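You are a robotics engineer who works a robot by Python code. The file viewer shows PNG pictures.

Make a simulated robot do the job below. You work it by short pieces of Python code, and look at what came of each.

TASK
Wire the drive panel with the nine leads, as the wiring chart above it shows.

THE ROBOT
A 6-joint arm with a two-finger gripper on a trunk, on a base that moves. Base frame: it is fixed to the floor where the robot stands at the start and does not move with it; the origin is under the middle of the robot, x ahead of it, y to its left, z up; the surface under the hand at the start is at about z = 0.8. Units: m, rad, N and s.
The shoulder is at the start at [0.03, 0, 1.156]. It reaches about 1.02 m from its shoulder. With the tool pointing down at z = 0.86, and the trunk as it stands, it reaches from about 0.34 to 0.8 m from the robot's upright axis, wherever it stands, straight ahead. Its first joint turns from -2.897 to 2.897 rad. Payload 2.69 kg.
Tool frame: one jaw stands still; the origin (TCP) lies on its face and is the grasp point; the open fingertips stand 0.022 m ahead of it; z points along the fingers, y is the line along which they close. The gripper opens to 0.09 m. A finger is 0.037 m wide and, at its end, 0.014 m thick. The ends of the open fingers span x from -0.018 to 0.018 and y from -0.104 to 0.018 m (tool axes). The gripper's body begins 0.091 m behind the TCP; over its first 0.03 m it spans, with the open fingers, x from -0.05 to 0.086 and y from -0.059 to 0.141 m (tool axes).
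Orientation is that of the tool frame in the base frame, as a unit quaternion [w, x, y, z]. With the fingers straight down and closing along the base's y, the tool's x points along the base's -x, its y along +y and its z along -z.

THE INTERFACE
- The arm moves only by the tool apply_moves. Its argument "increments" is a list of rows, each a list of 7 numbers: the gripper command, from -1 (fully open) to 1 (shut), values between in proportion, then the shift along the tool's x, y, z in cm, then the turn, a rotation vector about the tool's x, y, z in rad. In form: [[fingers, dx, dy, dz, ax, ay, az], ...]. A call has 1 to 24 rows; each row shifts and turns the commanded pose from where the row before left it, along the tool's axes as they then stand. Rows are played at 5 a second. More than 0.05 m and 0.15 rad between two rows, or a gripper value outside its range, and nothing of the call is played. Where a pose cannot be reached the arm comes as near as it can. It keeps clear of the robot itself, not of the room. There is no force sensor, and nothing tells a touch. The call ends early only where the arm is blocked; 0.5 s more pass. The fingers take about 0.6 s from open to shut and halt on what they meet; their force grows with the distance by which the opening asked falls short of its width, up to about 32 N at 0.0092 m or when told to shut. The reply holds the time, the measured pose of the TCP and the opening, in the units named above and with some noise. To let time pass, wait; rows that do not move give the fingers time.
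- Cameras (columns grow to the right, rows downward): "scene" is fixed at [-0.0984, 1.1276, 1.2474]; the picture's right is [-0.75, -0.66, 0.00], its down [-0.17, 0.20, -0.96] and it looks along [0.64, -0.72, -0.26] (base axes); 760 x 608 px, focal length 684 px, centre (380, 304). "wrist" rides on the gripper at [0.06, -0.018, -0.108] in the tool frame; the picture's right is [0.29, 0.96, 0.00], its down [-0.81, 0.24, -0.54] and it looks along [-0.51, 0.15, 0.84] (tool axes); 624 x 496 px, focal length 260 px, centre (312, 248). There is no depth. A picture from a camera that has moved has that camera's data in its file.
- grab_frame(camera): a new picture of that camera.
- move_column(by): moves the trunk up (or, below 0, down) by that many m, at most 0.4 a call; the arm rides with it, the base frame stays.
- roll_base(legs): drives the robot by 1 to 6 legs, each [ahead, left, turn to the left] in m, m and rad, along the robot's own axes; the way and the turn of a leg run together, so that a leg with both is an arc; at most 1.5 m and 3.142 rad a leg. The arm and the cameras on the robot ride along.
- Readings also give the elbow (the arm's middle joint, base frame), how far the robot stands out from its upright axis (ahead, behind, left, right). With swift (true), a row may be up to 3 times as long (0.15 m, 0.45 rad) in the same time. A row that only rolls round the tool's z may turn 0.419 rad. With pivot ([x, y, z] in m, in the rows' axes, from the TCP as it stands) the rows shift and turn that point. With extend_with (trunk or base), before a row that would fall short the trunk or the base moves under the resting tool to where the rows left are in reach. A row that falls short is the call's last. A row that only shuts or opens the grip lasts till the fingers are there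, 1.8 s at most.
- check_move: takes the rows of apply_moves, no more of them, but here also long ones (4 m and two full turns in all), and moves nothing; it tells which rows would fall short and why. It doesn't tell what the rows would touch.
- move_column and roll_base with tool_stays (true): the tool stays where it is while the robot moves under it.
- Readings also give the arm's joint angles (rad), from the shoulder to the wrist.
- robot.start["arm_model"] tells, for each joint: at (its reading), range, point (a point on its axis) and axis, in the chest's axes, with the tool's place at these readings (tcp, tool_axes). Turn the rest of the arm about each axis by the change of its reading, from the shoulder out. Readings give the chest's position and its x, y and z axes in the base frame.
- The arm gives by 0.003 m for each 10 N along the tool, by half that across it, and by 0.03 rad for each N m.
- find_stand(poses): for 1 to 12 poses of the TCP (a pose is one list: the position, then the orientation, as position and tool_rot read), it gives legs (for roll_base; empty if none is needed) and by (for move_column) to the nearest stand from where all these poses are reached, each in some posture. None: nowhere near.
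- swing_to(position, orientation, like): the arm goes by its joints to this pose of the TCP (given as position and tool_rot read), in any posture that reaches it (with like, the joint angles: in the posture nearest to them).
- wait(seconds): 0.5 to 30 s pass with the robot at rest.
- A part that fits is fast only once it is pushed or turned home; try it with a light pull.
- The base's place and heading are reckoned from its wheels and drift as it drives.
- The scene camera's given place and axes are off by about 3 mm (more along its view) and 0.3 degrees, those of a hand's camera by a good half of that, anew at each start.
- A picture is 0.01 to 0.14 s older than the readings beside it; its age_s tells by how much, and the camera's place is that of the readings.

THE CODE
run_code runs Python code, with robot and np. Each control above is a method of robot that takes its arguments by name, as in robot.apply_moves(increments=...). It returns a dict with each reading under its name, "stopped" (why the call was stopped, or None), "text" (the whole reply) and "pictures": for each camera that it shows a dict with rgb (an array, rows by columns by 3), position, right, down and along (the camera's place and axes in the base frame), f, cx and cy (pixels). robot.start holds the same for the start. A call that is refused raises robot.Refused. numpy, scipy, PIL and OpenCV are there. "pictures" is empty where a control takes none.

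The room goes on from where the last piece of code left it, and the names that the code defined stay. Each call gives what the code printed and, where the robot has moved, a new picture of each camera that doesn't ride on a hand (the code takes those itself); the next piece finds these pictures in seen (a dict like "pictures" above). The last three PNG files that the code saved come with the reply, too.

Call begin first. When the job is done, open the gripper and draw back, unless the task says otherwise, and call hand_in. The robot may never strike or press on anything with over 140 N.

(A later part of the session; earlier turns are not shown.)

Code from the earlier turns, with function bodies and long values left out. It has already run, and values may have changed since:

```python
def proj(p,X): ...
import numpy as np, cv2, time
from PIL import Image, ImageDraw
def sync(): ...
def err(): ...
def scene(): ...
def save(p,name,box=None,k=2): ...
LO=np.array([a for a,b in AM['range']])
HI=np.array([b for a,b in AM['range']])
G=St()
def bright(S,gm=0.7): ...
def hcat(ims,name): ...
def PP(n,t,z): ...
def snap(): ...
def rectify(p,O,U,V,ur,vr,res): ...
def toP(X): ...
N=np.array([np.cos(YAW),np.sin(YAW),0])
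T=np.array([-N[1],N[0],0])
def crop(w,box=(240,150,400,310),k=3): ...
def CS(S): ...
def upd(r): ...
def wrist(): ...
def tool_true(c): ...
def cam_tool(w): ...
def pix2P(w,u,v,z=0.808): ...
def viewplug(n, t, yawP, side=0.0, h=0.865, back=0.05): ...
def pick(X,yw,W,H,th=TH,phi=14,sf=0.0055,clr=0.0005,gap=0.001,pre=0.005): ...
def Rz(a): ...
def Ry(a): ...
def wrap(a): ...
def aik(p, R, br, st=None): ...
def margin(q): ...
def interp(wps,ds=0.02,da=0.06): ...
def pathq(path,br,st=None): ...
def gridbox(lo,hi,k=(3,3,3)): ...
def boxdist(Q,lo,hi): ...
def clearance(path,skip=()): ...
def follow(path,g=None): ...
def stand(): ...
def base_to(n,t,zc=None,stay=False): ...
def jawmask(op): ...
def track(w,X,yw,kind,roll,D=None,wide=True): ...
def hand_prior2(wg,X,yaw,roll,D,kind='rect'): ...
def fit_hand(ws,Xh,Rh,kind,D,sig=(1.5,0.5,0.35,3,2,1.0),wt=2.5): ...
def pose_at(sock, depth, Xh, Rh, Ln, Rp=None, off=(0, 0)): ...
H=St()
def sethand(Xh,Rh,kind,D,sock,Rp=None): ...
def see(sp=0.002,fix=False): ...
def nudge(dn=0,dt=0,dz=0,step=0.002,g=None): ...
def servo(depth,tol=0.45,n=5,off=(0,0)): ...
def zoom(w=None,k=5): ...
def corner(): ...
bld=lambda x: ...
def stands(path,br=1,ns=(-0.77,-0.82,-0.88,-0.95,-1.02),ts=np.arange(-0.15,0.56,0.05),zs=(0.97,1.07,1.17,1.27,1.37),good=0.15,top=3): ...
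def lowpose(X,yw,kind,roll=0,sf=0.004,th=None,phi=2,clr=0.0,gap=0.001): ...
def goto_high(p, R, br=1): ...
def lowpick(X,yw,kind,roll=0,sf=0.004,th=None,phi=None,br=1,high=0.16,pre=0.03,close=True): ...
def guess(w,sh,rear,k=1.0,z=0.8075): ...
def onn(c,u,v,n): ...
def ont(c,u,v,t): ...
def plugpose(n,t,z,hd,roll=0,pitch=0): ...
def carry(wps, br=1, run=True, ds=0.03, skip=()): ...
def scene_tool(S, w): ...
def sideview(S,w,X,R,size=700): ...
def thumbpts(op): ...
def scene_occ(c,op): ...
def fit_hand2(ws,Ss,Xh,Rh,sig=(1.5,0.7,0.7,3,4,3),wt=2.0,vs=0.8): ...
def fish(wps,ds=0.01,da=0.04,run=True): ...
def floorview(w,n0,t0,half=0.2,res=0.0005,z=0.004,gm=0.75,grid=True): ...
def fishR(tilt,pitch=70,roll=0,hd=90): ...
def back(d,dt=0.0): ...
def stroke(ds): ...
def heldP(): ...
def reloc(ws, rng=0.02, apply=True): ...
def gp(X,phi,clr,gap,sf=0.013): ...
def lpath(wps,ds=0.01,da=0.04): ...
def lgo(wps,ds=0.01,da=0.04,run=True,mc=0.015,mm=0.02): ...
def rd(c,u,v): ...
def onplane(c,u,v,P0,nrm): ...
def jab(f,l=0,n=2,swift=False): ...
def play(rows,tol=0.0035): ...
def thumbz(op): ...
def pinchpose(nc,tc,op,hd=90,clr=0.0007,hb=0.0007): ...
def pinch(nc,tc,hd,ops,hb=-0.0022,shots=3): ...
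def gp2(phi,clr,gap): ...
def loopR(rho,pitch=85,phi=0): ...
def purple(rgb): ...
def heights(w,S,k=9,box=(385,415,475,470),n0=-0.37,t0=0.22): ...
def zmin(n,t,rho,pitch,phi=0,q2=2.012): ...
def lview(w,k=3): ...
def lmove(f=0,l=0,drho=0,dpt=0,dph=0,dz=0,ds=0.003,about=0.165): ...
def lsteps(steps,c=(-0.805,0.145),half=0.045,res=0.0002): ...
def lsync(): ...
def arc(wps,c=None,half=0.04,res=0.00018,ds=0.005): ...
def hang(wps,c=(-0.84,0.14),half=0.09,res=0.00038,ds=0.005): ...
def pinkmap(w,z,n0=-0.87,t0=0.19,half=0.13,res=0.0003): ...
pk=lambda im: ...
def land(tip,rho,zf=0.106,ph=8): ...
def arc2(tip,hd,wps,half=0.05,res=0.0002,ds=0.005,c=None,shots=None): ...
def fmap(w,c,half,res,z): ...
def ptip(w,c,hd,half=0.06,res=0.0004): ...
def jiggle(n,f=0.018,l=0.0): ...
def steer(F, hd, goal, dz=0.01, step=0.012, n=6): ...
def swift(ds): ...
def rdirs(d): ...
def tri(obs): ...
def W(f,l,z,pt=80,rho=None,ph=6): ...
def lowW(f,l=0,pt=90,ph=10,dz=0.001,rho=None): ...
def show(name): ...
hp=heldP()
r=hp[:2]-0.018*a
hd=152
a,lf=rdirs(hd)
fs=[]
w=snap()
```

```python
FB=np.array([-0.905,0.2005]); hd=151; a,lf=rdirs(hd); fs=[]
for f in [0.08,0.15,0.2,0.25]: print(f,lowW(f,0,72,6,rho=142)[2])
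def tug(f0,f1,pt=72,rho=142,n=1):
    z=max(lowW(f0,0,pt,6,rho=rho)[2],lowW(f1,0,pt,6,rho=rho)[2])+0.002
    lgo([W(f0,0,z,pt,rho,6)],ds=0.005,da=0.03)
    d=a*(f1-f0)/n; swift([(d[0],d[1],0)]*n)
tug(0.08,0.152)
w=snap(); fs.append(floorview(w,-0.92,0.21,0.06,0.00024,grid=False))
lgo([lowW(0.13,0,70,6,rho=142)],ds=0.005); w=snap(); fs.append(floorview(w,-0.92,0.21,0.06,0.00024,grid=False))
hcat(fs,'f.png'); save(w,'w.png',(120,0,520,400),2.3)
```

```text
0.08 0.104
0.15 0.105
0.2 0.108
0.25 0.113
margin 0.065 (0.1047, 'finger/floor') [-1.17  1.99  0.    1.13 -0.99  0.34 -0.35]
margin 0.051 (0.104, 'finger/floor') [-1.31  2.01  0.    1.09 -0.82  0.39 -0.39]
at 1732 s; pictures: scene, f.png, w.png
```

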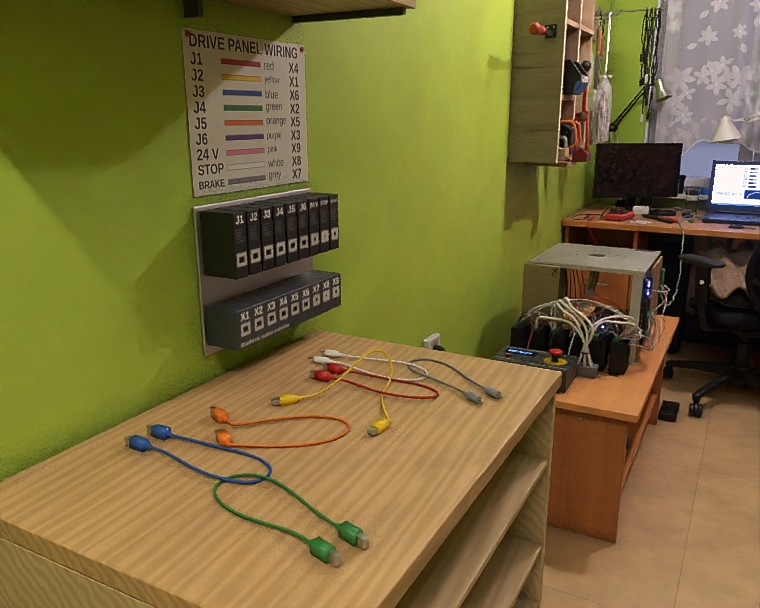

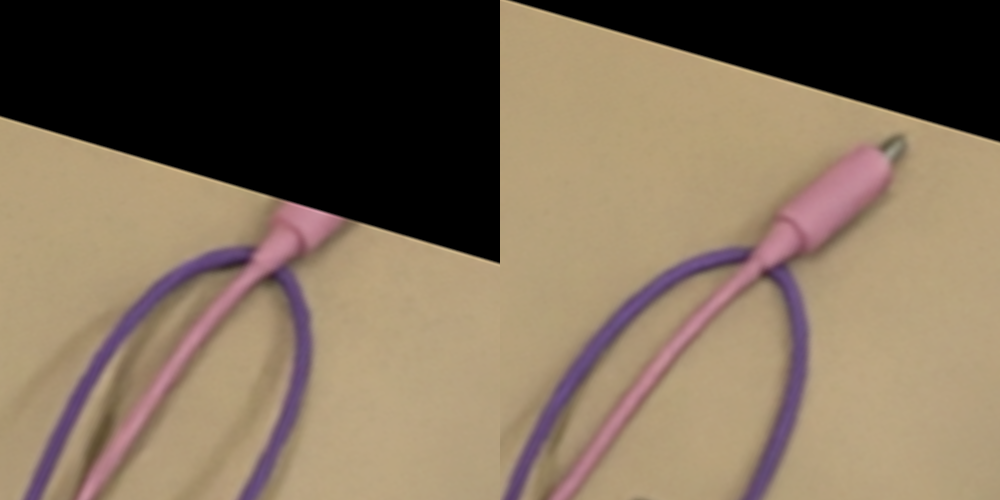

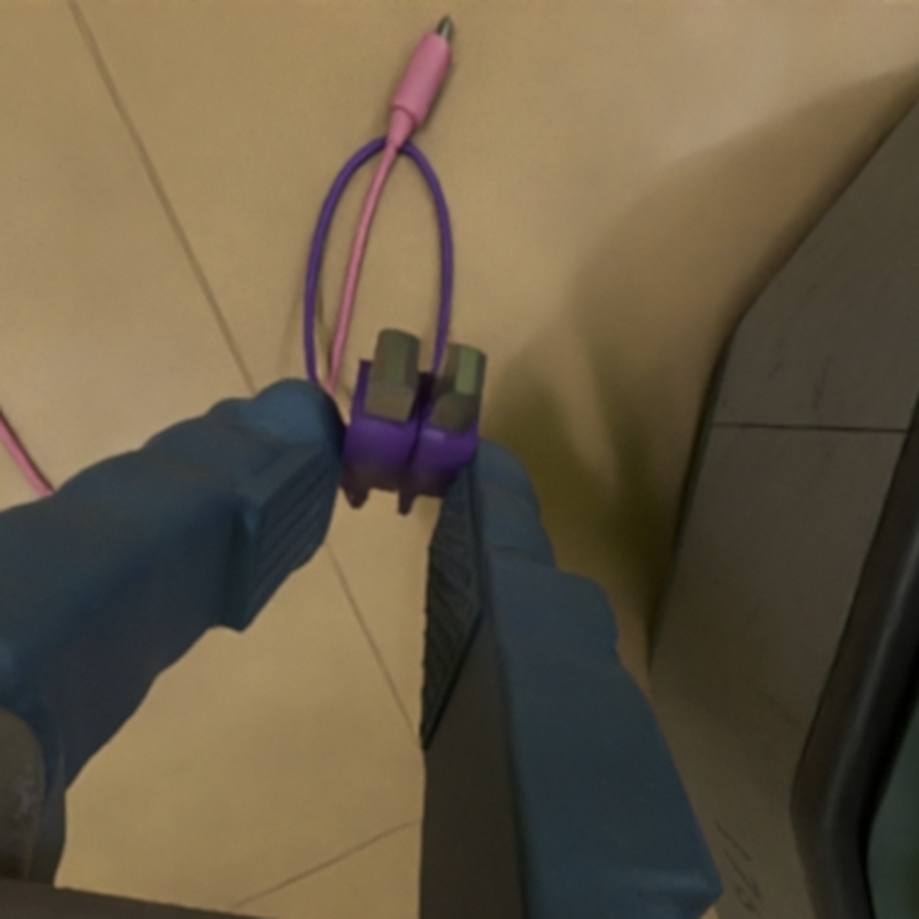

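```python
FB=np.array([-0.922,0.207]); hd=146; a,lf=rdirs(hd); fs=[]
tug(0.08,0.16,rho=140)
w=snap(); fs.append(floorview(w,-0.96,0.24,0.09,0.00036,grid=True))
for f in [0.18,0.2]:
    lgo([lowW(f,0,70,6,rho=140)],ds=0.008); w=snap(); fs.append(floorview(w,-0.96,0.24,0.09,0.00036,grid=True))
print(heldP()); hcat(fs,'f.png'); save(w,'w.png',(120,0,520,400),2.3)
```

```text
margin 0.051 (0.104, 'finger/floor') [-1.21  1.99  0.    1.12 -0.88  0.35 -0.4 ]
margin 0.051 (0.1077, 'finger/floor') [-1.45  2.01  0.    0.99 -0.55  0.47 -0.5 ]
margin 0.051 (0.11, 'finger/floor') [-1.49  2.01  0.    0.97 -0.5   0.5  -0.51]
[-1.0878  0.3188  0.117 ]
at 1741 s; pictures: scene, f.png, w.png
```

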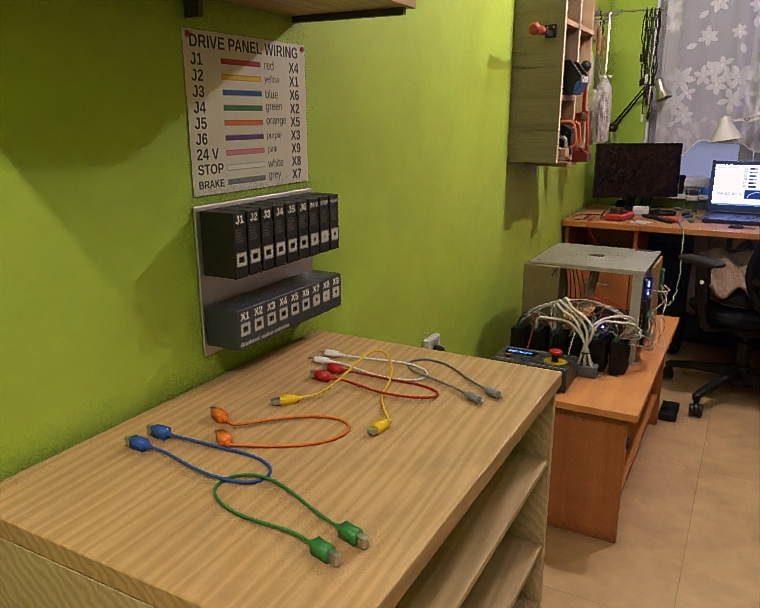

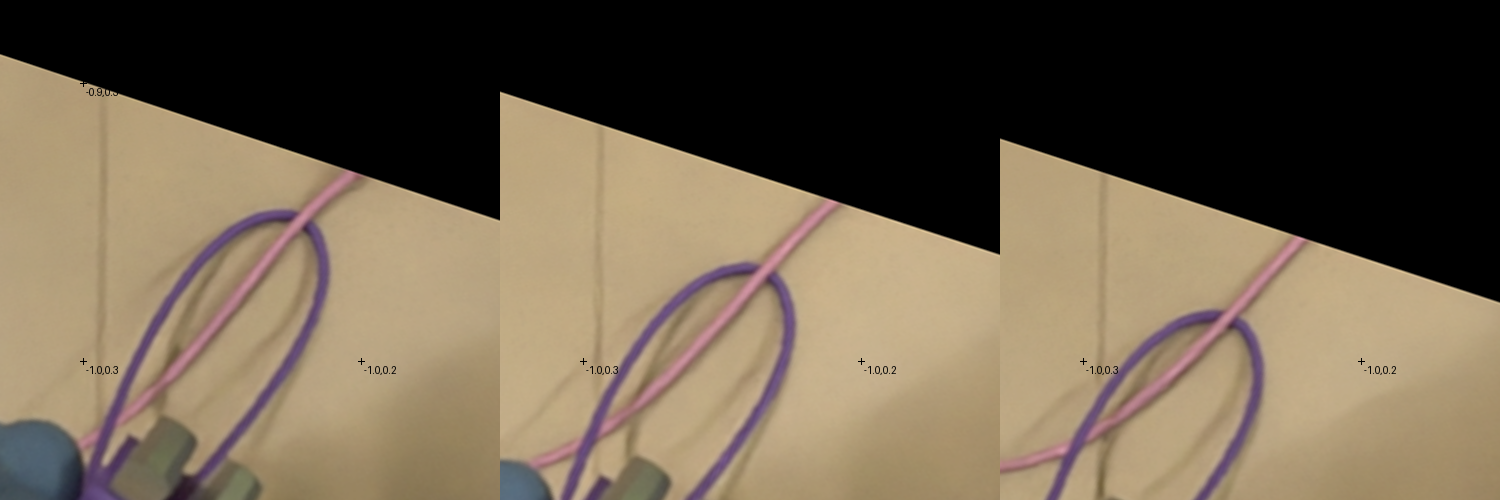

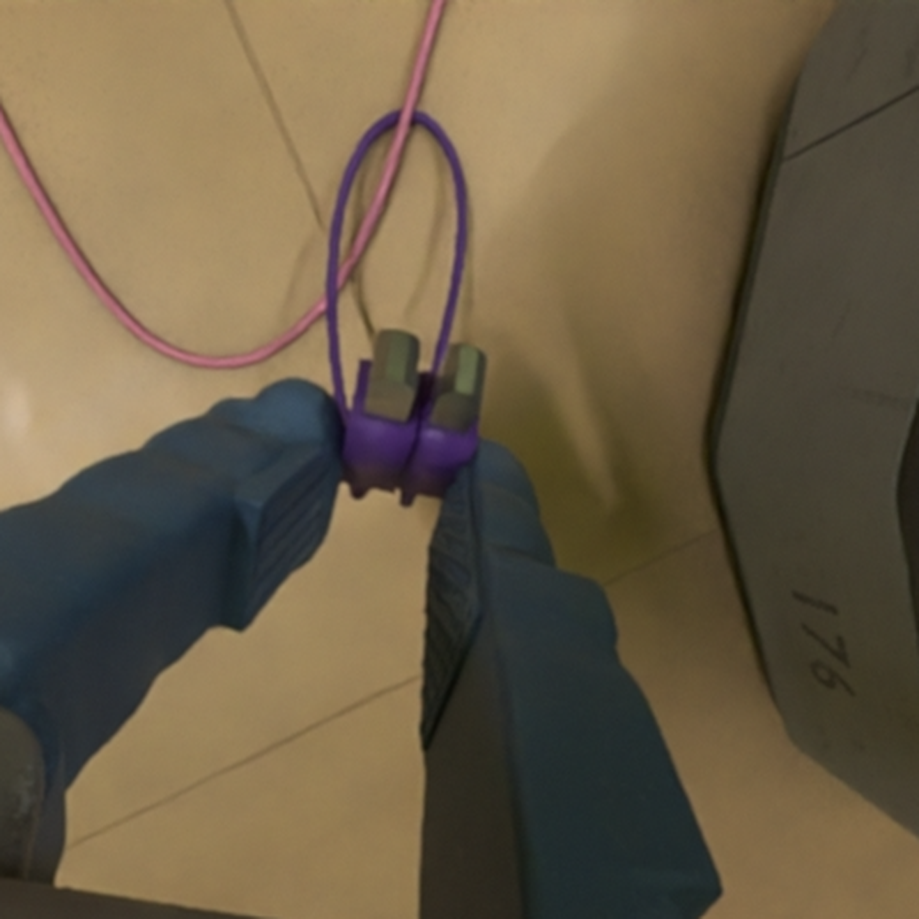

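```python
fs=[]
for n_,t_,rho in [(-1.11,0.36,132),(-1.115,0.40,124),(-1.10,0.435,114)]:
    z=zmin(n_,t_,rho,74,6)[0]+0.001
    lgo([(n_,t_,z,rho,74,6)],ds=0.008); w=snap(); fs.append(floorview(w,-1.0,0.31,0.1,0.00036,grid=True)); print(z)
print(heldP()); hcat(fs,'f.png'); save(w,'w.png',(120,0,520,400),2.3)
```

```text
margin 0.052 (0.113, 'finger/floor') [-1.5   2.01  0.    0.87 -0.26  0.55 -0.6 ]
0.123
margin 0.052 (0.1204, 'finger/floor') [-1.5   2.01  0.    0.74 -0.16  0.68 -0.57]
0.144
margin 0.053 (0.1414, 'finger/floor') [-1.45  2.01  0.    0.6  -0.08  0.82 -0.5 ]
0.171
[-1.1    0.435  0.171]
at 1750 s; pictures: scene, f.png, w.png
```

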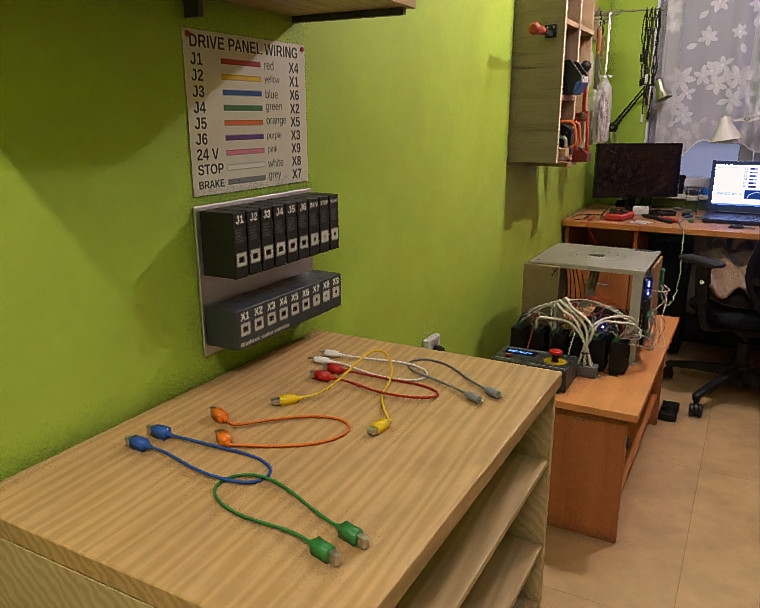

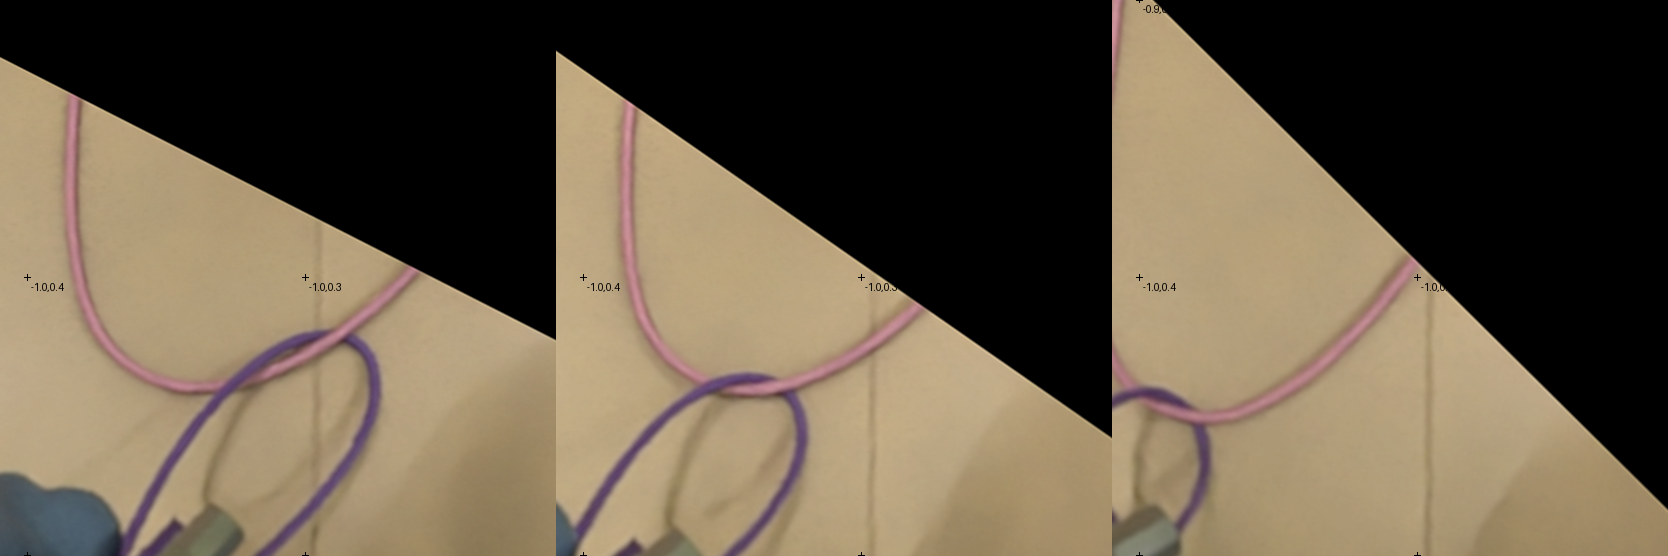

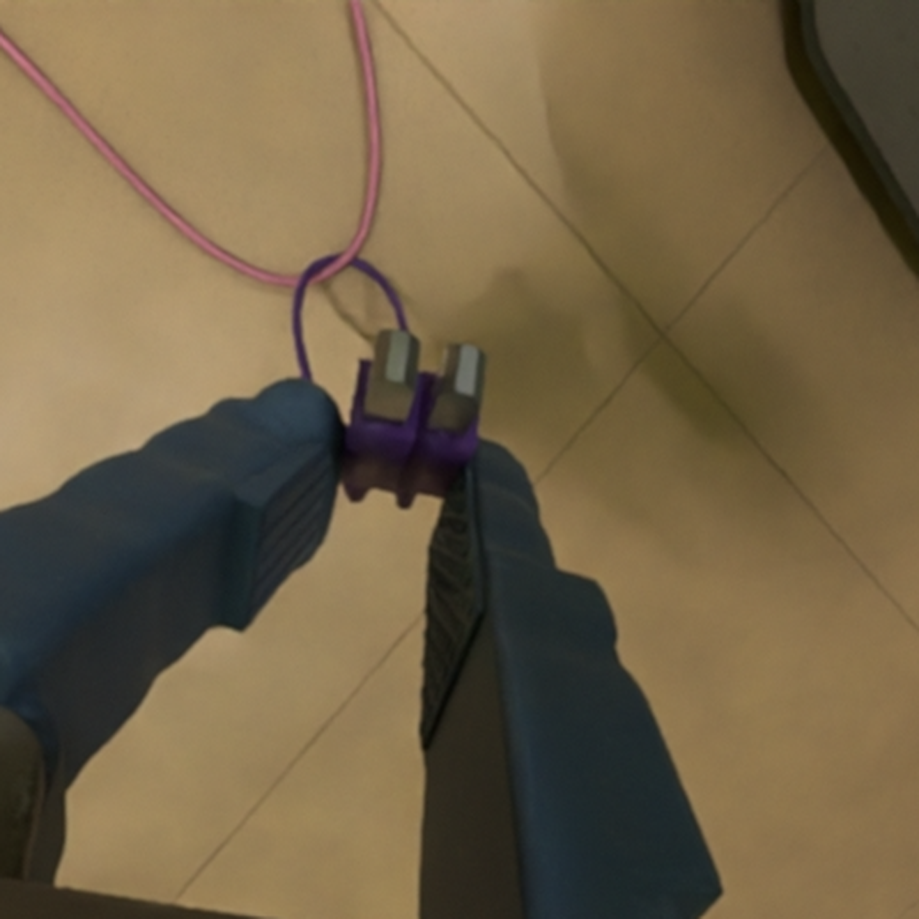

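```python
ims=[]
for wp in [(-1.04,0.38,0.25,110,68,6),(-0.98,0.34,0.35,105,60,6),(-0.93,0.30,0.43,100,56,6)]:
    lgo([wp],ds=0.01); w=snap(); ims.append(crop(bright(w),(160,20,440,300),2.2))
hcat(ims,'w.png')
```

```text
margin 0.053 (0.1684, 'finger/floor') [-1.35  1.72  0.    1.09 -0.2   0.72 -0.44]
margin 0.340 (0.2453, 'finger/floor') [-1.24  1.51  0.    1.3  -0.29  0.84 -0.39]
margin 0.550 (0.3425, 'finger/floor') [-1.14  1.34  0.    1.46 -0.33  0.91 -0.38]
at 1762 s; pictures: scene, w.png
```

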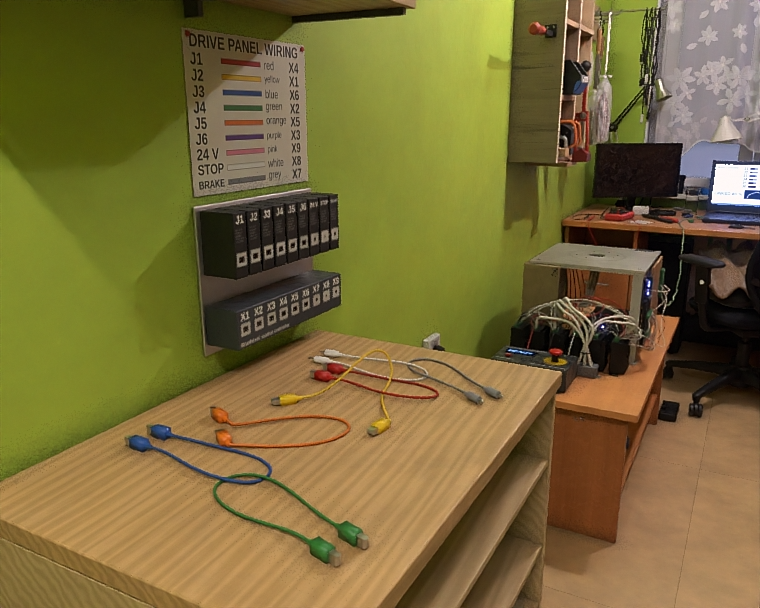

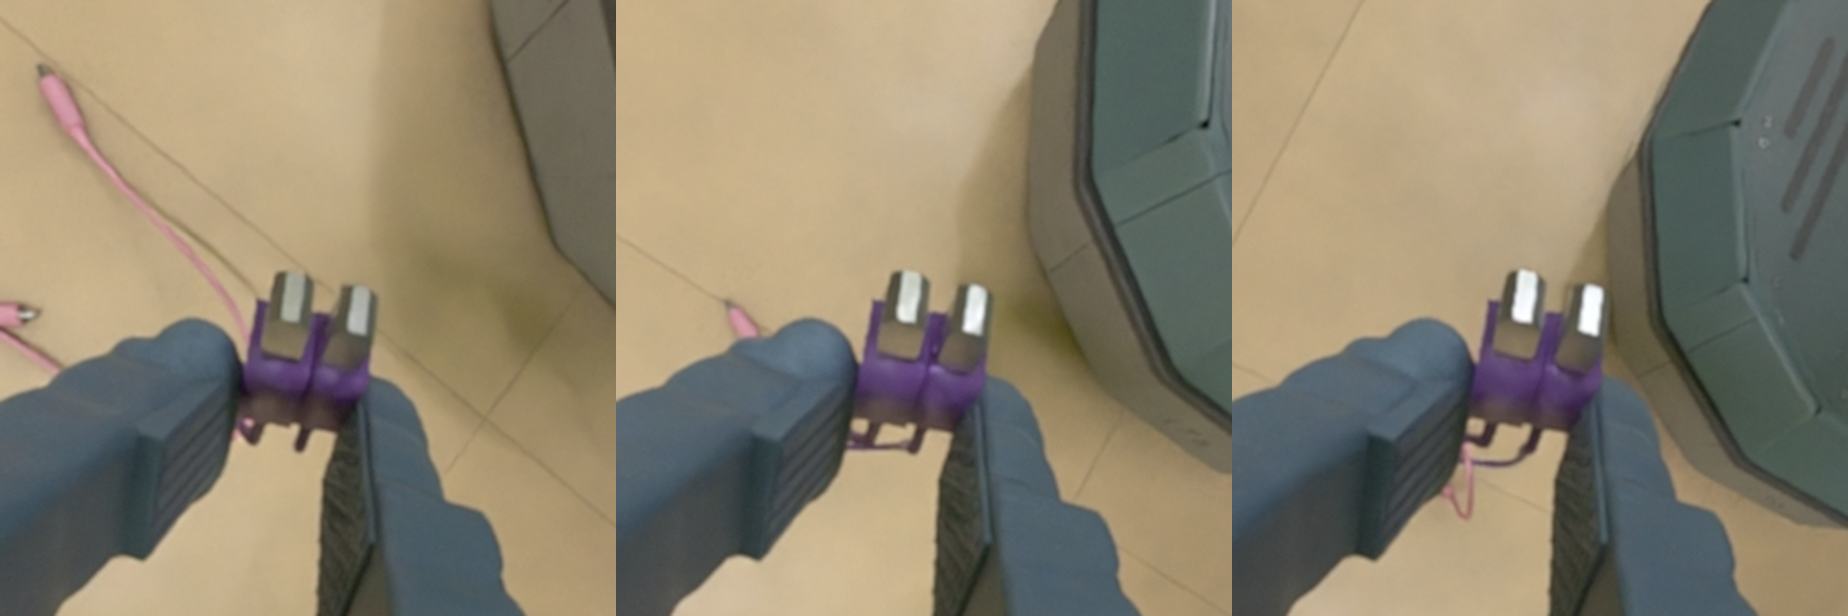

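```python
lgo([(-0.90,0.27,0.52,95,50,-4)],ds=0.008); w=snap(); save(w,'w.png',(200,130,420,350),4)
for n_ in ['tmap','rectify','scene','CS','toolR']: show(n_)
print(LO,HI)
def smap(s=None,n0=-0.21,t0=0.225,hn=0.29,ht=0.42,res=0.0006,z=0.805):
    s=scene() if s is None else s
    im=rectify(bright(CS(s) if 'CS' in globals() and callable(CS) else s,0.8),PP(n0,t0,z),-T,N,(-ht,ht),(-hn,hn),res); I=Image.fromarray(im); d=ImageDraw.Draw(I)
    for n in np.arange(-0.5,0.06,0.1):
        for t in np.arange(-0.1,0.65,0.1):
            u=(t0+ht-t)/res;v=(n0+hn-n)/res; d.line([u-3,v,u+3,v],fill='black'); d.line([u,v-3,u,v+3],fill='black'); d.text((u+3,v+3),'%.1f,%.1f'%(n,t),fill='black')
    return I
smap().save('m.png')
```

```text
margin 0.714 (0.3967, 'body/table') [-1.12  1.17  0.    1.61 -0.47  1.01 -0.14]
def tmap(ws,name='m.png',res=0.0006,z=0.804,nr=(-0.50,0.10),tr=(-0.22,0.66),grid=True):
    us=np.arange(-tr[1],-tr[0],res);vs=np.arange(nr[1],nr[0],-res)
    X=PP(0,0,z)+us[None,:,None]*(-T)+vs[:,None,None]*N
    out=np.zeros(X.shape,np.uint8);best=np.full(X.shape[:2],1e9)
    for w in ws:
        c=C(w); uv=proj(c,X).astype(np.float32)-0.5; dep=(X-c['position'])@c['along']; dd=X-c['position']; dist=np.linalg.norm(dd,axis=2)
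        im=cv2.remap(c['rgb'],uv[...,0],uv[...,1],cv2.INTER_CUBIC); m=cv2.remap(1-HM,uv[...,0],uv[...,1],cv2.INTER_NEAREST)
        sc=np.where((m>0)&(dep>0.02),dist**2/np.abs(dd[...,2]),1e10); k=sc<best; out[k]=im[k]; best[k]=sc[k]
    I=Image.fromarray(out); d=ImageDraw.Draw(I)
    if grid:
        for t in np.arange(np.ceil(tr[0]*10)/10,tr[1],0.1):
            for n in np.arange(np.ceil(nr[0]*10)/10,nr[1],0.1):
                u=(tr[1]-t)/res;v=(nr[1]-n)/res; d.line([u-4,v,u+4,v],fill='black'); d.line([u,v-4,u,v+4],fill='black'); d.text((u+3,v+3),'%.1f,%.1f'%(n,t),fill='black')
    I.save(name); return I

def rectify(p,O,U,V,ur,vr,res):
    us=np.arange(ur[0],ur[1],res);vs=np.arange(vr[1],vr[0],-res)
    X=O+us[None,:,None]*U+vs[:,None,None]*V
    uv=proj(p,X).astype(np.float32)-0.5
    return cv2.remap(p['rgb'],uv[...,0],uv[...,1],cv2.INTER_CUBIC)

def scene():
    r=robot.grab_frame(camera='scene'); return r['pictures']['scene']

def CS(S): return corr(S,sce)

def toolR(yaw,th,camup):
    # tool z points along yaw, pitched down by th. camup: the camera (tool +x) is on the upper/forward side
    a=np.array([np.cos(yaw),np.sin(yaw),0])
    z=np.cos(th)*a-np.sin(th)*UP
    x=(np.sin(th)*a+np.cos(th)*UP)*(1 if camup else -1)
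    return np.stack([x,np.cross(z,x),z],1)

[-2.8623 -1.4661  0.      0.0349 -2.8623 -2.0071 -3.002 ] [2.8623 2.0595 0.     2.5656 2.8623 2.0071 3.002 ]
at 1769 s; pictures: scene, w.png, m.png
```

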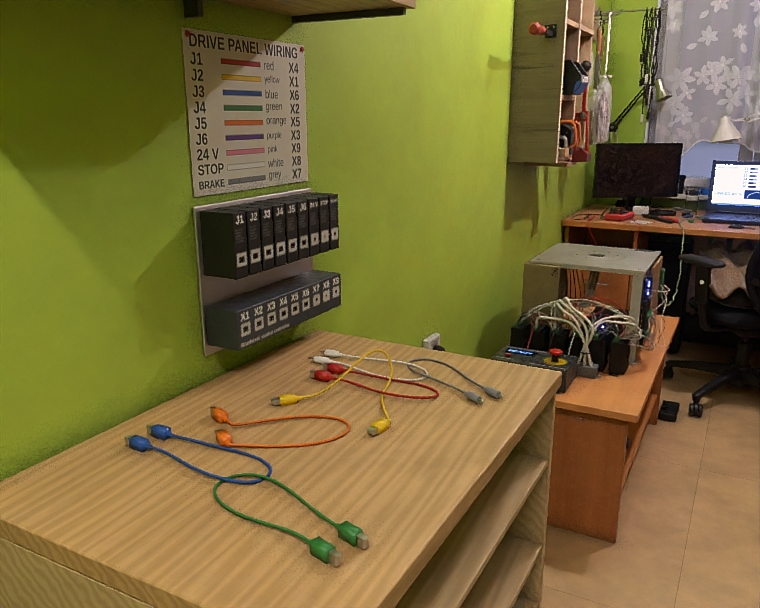

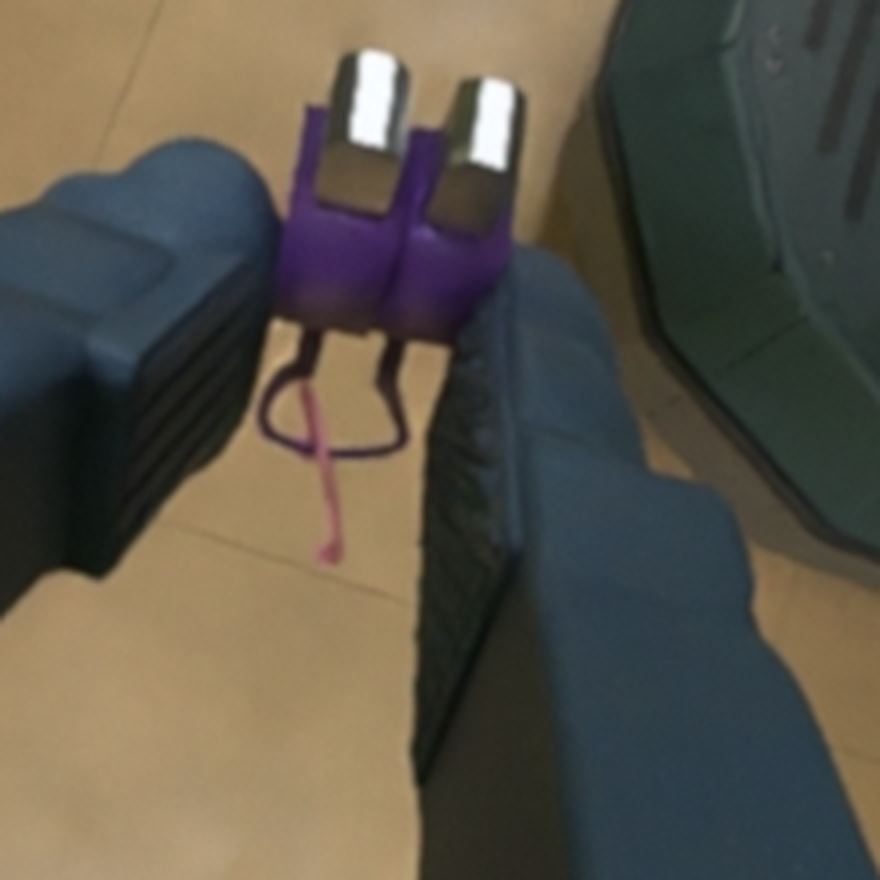

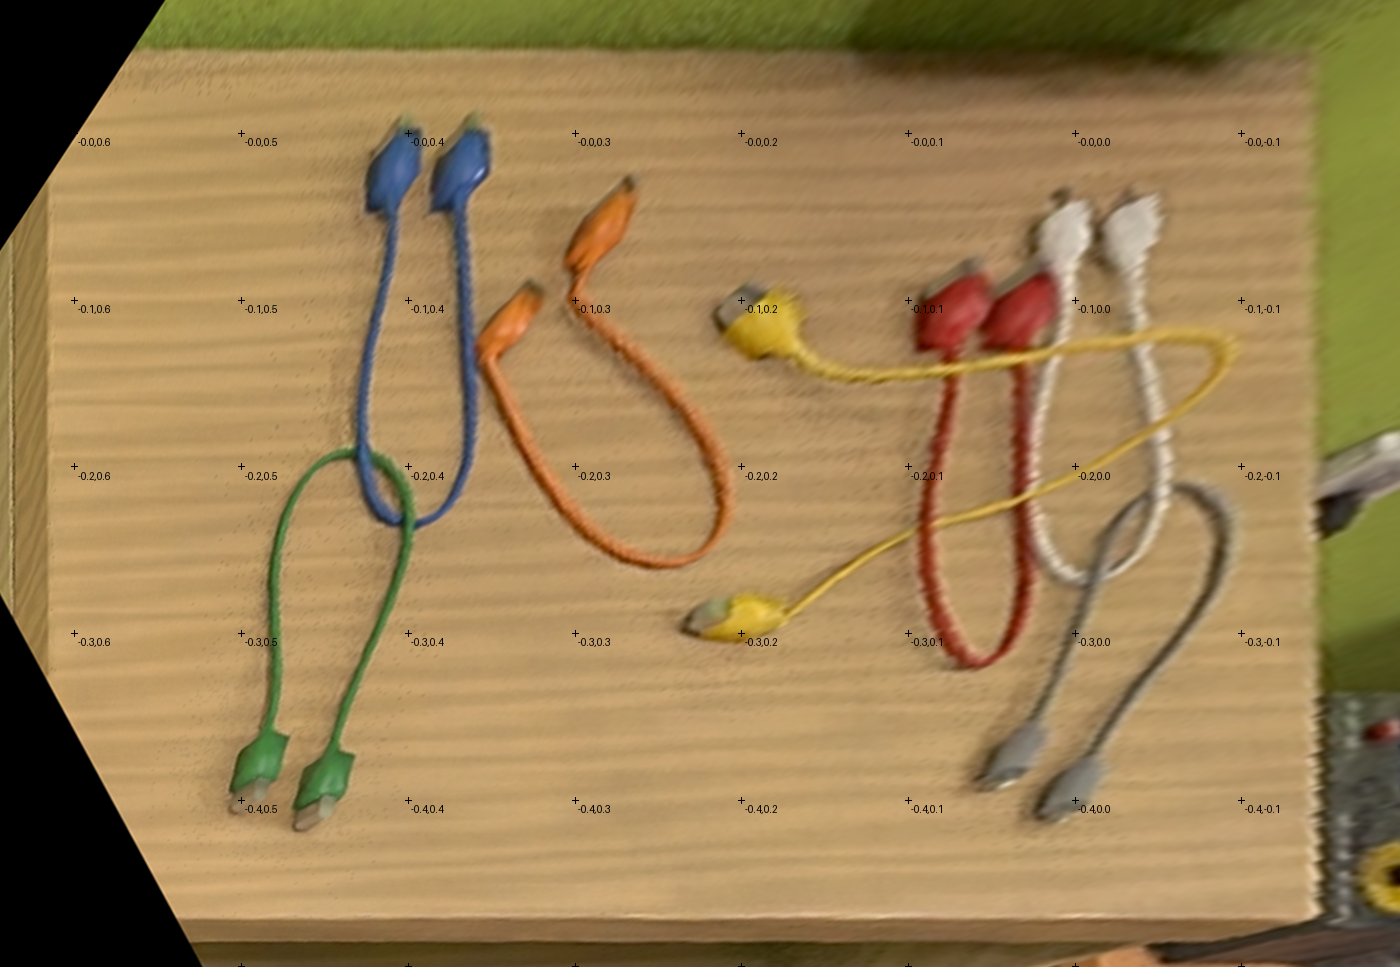

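```python
def tq(wps,st,start=None):
    pl=interp([(PP(*w_[:3]),loopR(*w_[3:])) for w_ in wps],0.02,0.06); path=[(X_-R_@H.X,R_) for X_,R_ in pl]
    m,qs=pathq(path,1,st); print(round(m,2),[None if q is None else q.round(2) for q in (qs[0],qs[-1])])
st=(-1.2217,-0.0606,0.933)
tq([(-0.90,0.27,0.52,95,50,-4),(-0.80,0.15,0.58,60,52,0),(-0.76,-0.06,0.62,20,55,0)],st)
st=(-1.2217,-0.0606,1.25)
for rho,pt in [(0,90),(0,110),(0,125),(-90,60),(-90,90),(90,90),(-45,90),(-60,60)]:
    print(rho,pt,end=' '); tq([(-0.76,-0.06,0.937,20,55,0),(-0.74,-0.06,1.1,(20+rho)/2,(55+pt)/2,0),(-0.72,-0.06,1.30,rho,pt,0)],st)
print(robot.check_move(increments=[[1,0,0,0,0,0,0]])['text'][:600])
```

```text
0.87 [array([-1.1 ,  1.18,  0.  ,  1.6 , -0.47,  1.01, -0.14]), array([-0.11,  0.96,  0.  ,  1.66, -0.15,  1.13, -0.13])]
0 90 0.75 [array([-0.11,  0.96,  0.  ,  1.66, -0.15,  1.13, -0.13]), array([-0.03,  0.18,  0.  ,  1.71,  0.  ,  1.25,  0.03])]
0 110 0.55 [array([-0.11,  0.96,  0.  ,  1.66, -0.15,  1.13, -0.13]), array([-0.03, -0.03,  0.  ,  2.  , -0.02,  0.82,  0.04])]
0 125 0.36 [array([-0.11,  0.96,  0.  ,  1.66, -0.15,  1.13, -0.13]), array([-0.04, -0.15,  0.  ,  2.21, -0.05,  0.47,  0.08])]
-90 60 0.63 [array([-0.11,  0.96,  0.  ,  1.66, -0.15,  1.13, -0.13]), array([0.27, 0.26, 0.  , 1.7 , 0.52, 1.36, 1.15])]
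-90 90 0.73 [array([-0.11,  0.96,  0.  ,  1.66, -0.15,  1.13, -0.13]), array([0.  , 0.2 , 0.  , 1.69, 0.  , 1.25, 1.57])]
90 90 0.63 [array([-0.11,  0.96,  0.  ,  1.66, -0.15,  1.13, -0.13]), array([-0.01,  0.14,  0.  ,  1.76, -0.  ,  1.24, -1.56])]
-45 90 0.75 [array([-0.11,  0.96,  0.  ,  1.66, -0.15,  1.13, -0.13]), array([-0.01,  0.2 ,  0.  ,  1.69,  0.  ,  1.25,  0.8 ])]
-60 60 0.4 [array([-0.11,  0.96,  0.  ,  1.66, -0.15,  1.13, -0.13]), array([0.2 , 0.41, 0.  , 1.49, 0.39, 1.6 , 0.79])]
every row is in reach
at 1772 s; pictures: scene
```

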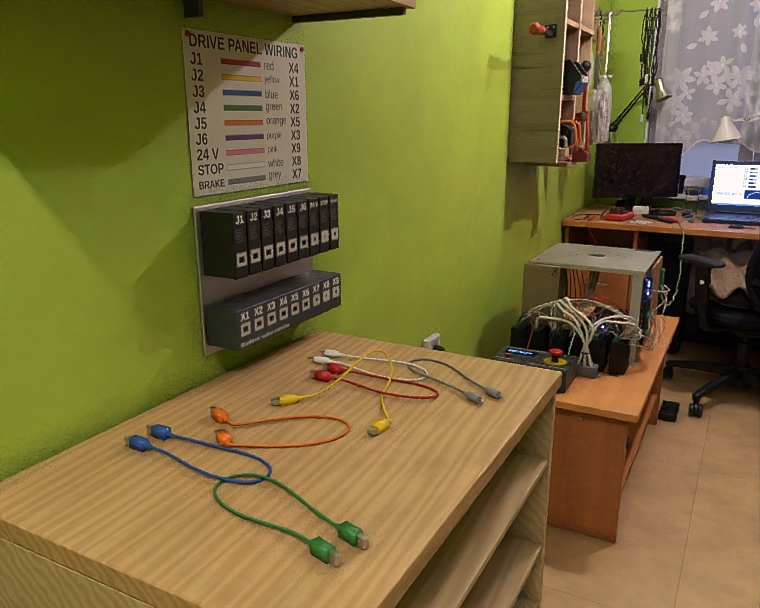

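```python
lgo([(-0.80,0.15,0.58,60,52,0),(-0.76,-0.06,0.62,20,55,0)],ds=0.016,da=0.05); w1=snap()
r=upd(robot.move_column(by=0.27)); sync(); print(toP(G.chest),heldP())
lgo([(-0.74,-0.06,1.1,10,60,0),(-0.72,-0.06,1.31,0,66,0)],ds=0.02,da=0.05); w2=snap()
hcat([crop(x,(200,130,420,350),3) for x in (w1,w2)],'w.png')
```

```text
margin 0.876 (0.0966, 'wrist/table') [-0.13  0.95  0.    1.66 -0.15  1.13 -0.13]
[-1.2188 -0.0618  1.2021] [-0.7582 -0.0636  0.8873]
margin 0.142 (0.2278, 'body/table') [-0.04  0.43  0.    1.26  0.01  1.86  0.03]
at 1791 s; pictures: scene, w.png
```

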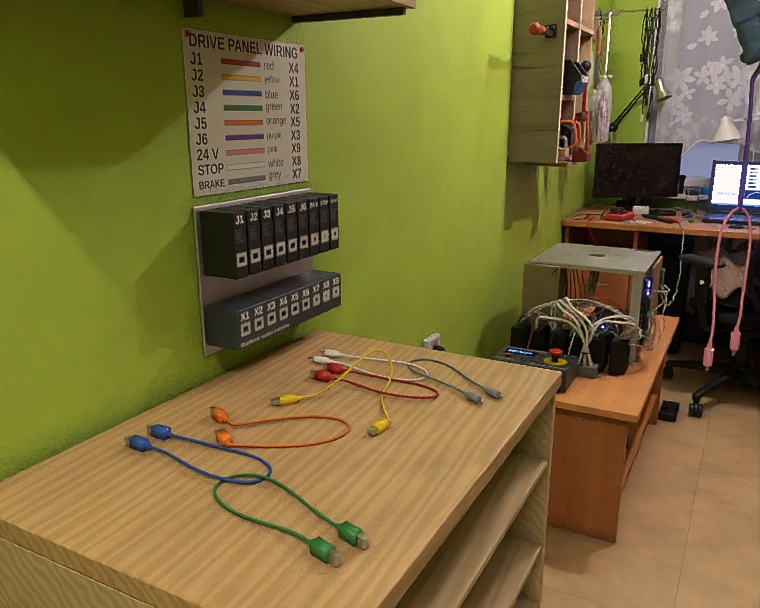

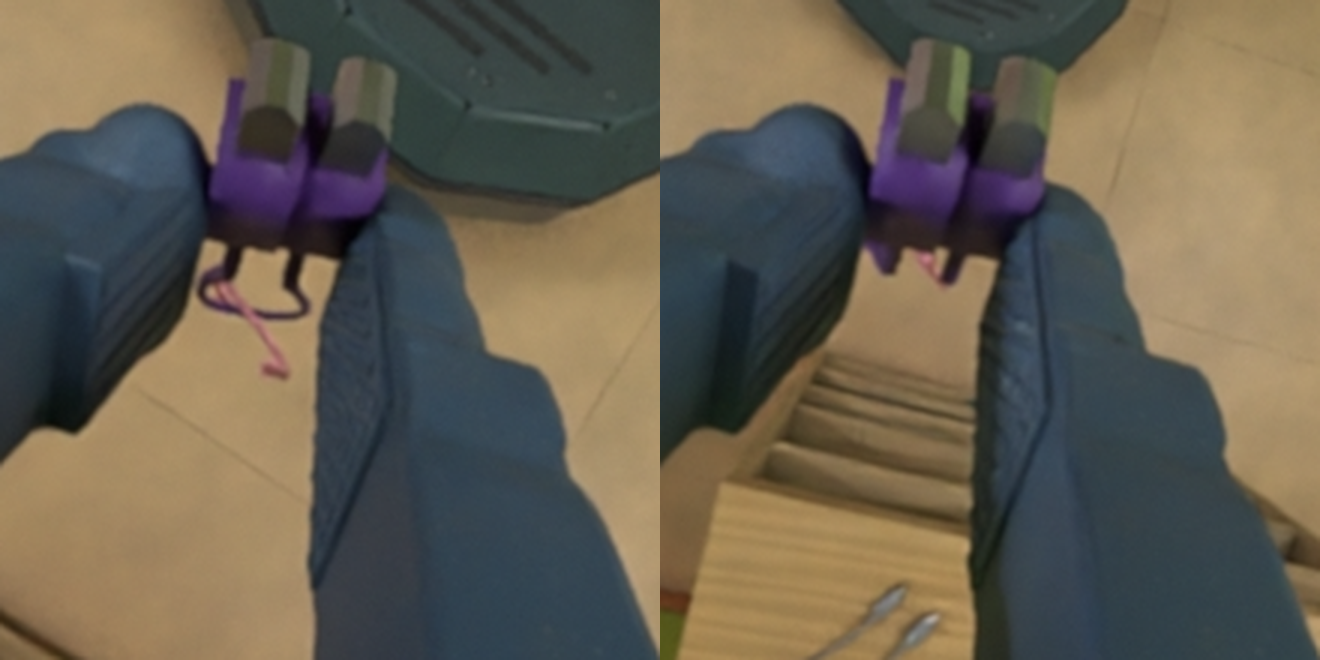

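```python
lgo([(-0.72,-0.06,1.31,0,90,0)],ds=0.02,da=0.04)
back(0,0.39); back(-0.34,0); print(toP(G.chest),heldP()); upd(robot.wait(seconds=3)); w=snap(); Image.fromarray(bright(w)['rgb']).save('w.png')
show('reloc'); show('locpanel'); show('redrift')
```

```text
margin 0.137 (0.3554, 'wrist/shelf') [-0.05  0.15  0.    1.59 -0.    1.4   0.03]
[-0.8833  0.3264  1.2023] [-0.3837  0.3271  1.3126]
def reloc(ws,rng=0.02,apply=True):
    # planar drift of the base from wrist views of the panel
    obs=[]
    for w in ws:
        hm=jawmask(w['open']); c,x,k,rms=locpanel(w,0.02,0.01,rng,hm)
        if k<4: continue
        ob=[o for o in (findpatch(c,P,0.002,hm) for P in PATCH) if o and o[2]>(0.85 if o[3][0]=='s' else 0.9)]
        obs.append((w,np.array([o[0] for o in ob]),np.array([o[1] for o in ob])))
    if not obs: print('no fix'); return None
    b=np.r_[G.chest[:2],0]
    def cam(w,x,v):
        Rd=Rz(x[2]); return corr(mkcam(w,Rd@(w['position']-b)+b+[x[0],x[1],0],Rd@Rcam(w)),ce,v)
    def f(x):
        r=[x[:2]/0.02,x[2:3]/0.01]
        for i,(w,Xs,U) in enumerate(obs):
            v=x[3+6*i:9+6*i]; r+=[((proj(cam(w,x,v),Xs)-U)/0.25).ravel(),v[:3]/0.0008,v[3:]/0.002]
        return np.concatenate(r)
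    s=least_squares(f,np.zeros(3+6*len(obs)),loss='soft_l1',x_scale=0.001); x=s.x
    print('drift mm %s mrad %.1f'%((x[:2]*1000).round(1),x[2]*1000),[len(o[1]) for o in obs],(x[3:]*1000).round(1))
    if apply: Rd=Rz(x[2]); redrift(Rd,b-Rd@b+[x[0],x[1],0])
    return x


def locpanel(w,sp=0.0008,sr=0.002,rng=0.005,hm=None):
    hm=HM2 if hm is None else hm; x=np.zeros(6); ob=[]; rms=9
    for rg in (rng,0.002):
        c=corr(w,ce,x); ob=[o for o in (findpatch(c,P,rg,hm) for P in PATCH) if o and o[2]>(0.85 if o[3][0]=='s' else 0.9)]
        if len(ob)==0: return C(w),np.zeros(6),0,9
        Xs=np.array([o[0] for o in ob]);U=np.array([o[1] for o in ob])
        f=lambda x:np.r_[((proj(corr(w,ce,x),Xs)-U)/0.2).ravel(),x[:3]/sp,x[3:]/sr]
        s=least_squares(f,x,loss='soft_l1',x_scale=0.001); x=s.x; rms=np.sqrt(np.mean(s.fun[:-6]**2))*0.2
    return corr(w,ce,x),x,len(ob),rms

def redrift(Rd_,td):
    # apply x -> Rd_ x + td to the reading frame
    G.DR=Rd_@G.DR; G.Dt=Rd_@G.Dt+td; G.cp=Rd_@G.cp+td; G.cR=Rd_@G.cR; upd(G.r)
at 1821 s; pictures: scene, w.png
```

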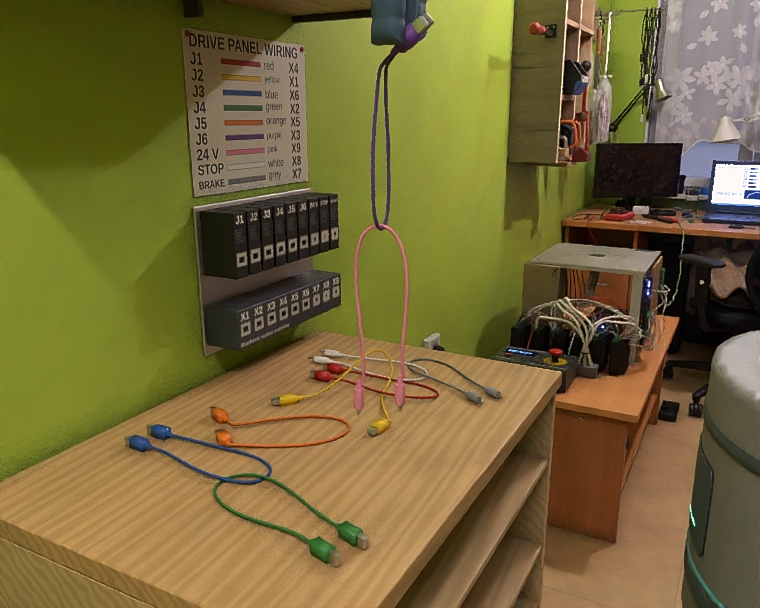

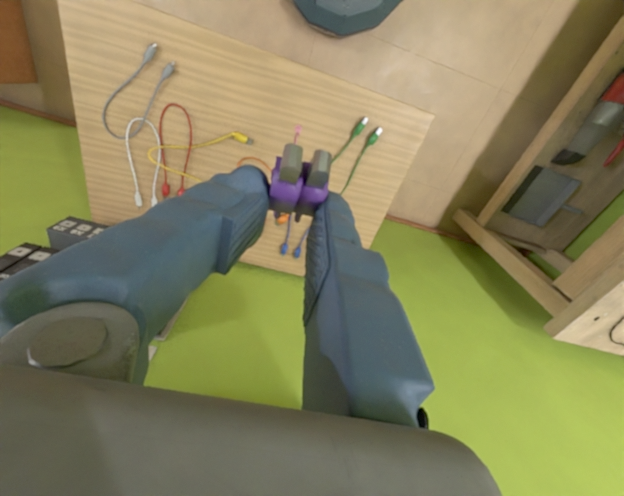

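```python
for uv in [(434,116),(362,123),(377,134),(248,141),(296,256),(283,252)]: print(uv,pix2P(w,*uv,z=0.803))
s=scene(); cs=CS(s)
def sray(u,v,t):
    d=rd(cs,u,v); o=np.array(cs['position']); k=(t-toP(o)[1])/(d@T); return toP(o+k*d)
for uv in [(359,414),(400,412),(381,227),(392,52)]: print(uv,sray(*uv,0.327))
print(proj(cs,(G.cp+G.cR@H.X)[None]))
```

```text
(434, 116) [-0.4586  0.5981  0.803 ]
(362, 123) [-0.4003  0.4502  0.803 ]
(377, 134) [-0.3887  0.492   0.803 ]
(248, 141) [-0.2898  0.2102  0.803 ]
(296, 256) [-0.008   0.3987  0.803 ]
(283, 252) [-0.011   0.3582  0.803 ]
(359, 414) [-0.3287  0.327   0.8835]
(400, 412) [-0.3863  0.327   0.8988]
(381, 227) [-0.3599  0.327   1.1224]
(392, 52) [-0.373  0.327  1.31 ]
[[401.0234  48.8912]]
at 1825 s; pictures: none, as the robot has not moved
```

```python
lgo([(-0.365,0.345,1.29,0,90,0),(-0.365,0.345,1.235,0,90,0)],ds=0.008)
lgo([(-0.365,0.33,1.222,0,90,0),(-0.365,0.29,1.20,0,90,0),(-0.368,0.23,1.155,0,90,0)],ds=0.008); s1=scene()
lgo([(-0.372,0.17,1.085,0,90,0),(-0.375,0.125,1.02,0,90,0)],ds=0.008); s2=scene(); w=snap()
hcat([crop(x,(230,200,560,560),2.2) for x in (s1,s2)],'s.png')
```

```text
margin 0.604 (0.1151, 'wrist/shelf') [-0.09  0.23  0.    1.69 -0.    1.22  0.07]
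margin 0.749 (0.1, 'wrist/shelf') [ 0.14  0.3   0.    1.82  0.    1.02 -0.17]
margin 0.636 (0.103, 'wrist/shelf') [ 0.35  0.52  0.    1.88  0.    0.74 -0.37]
at 1844 s; pictures: scene, s.png
```

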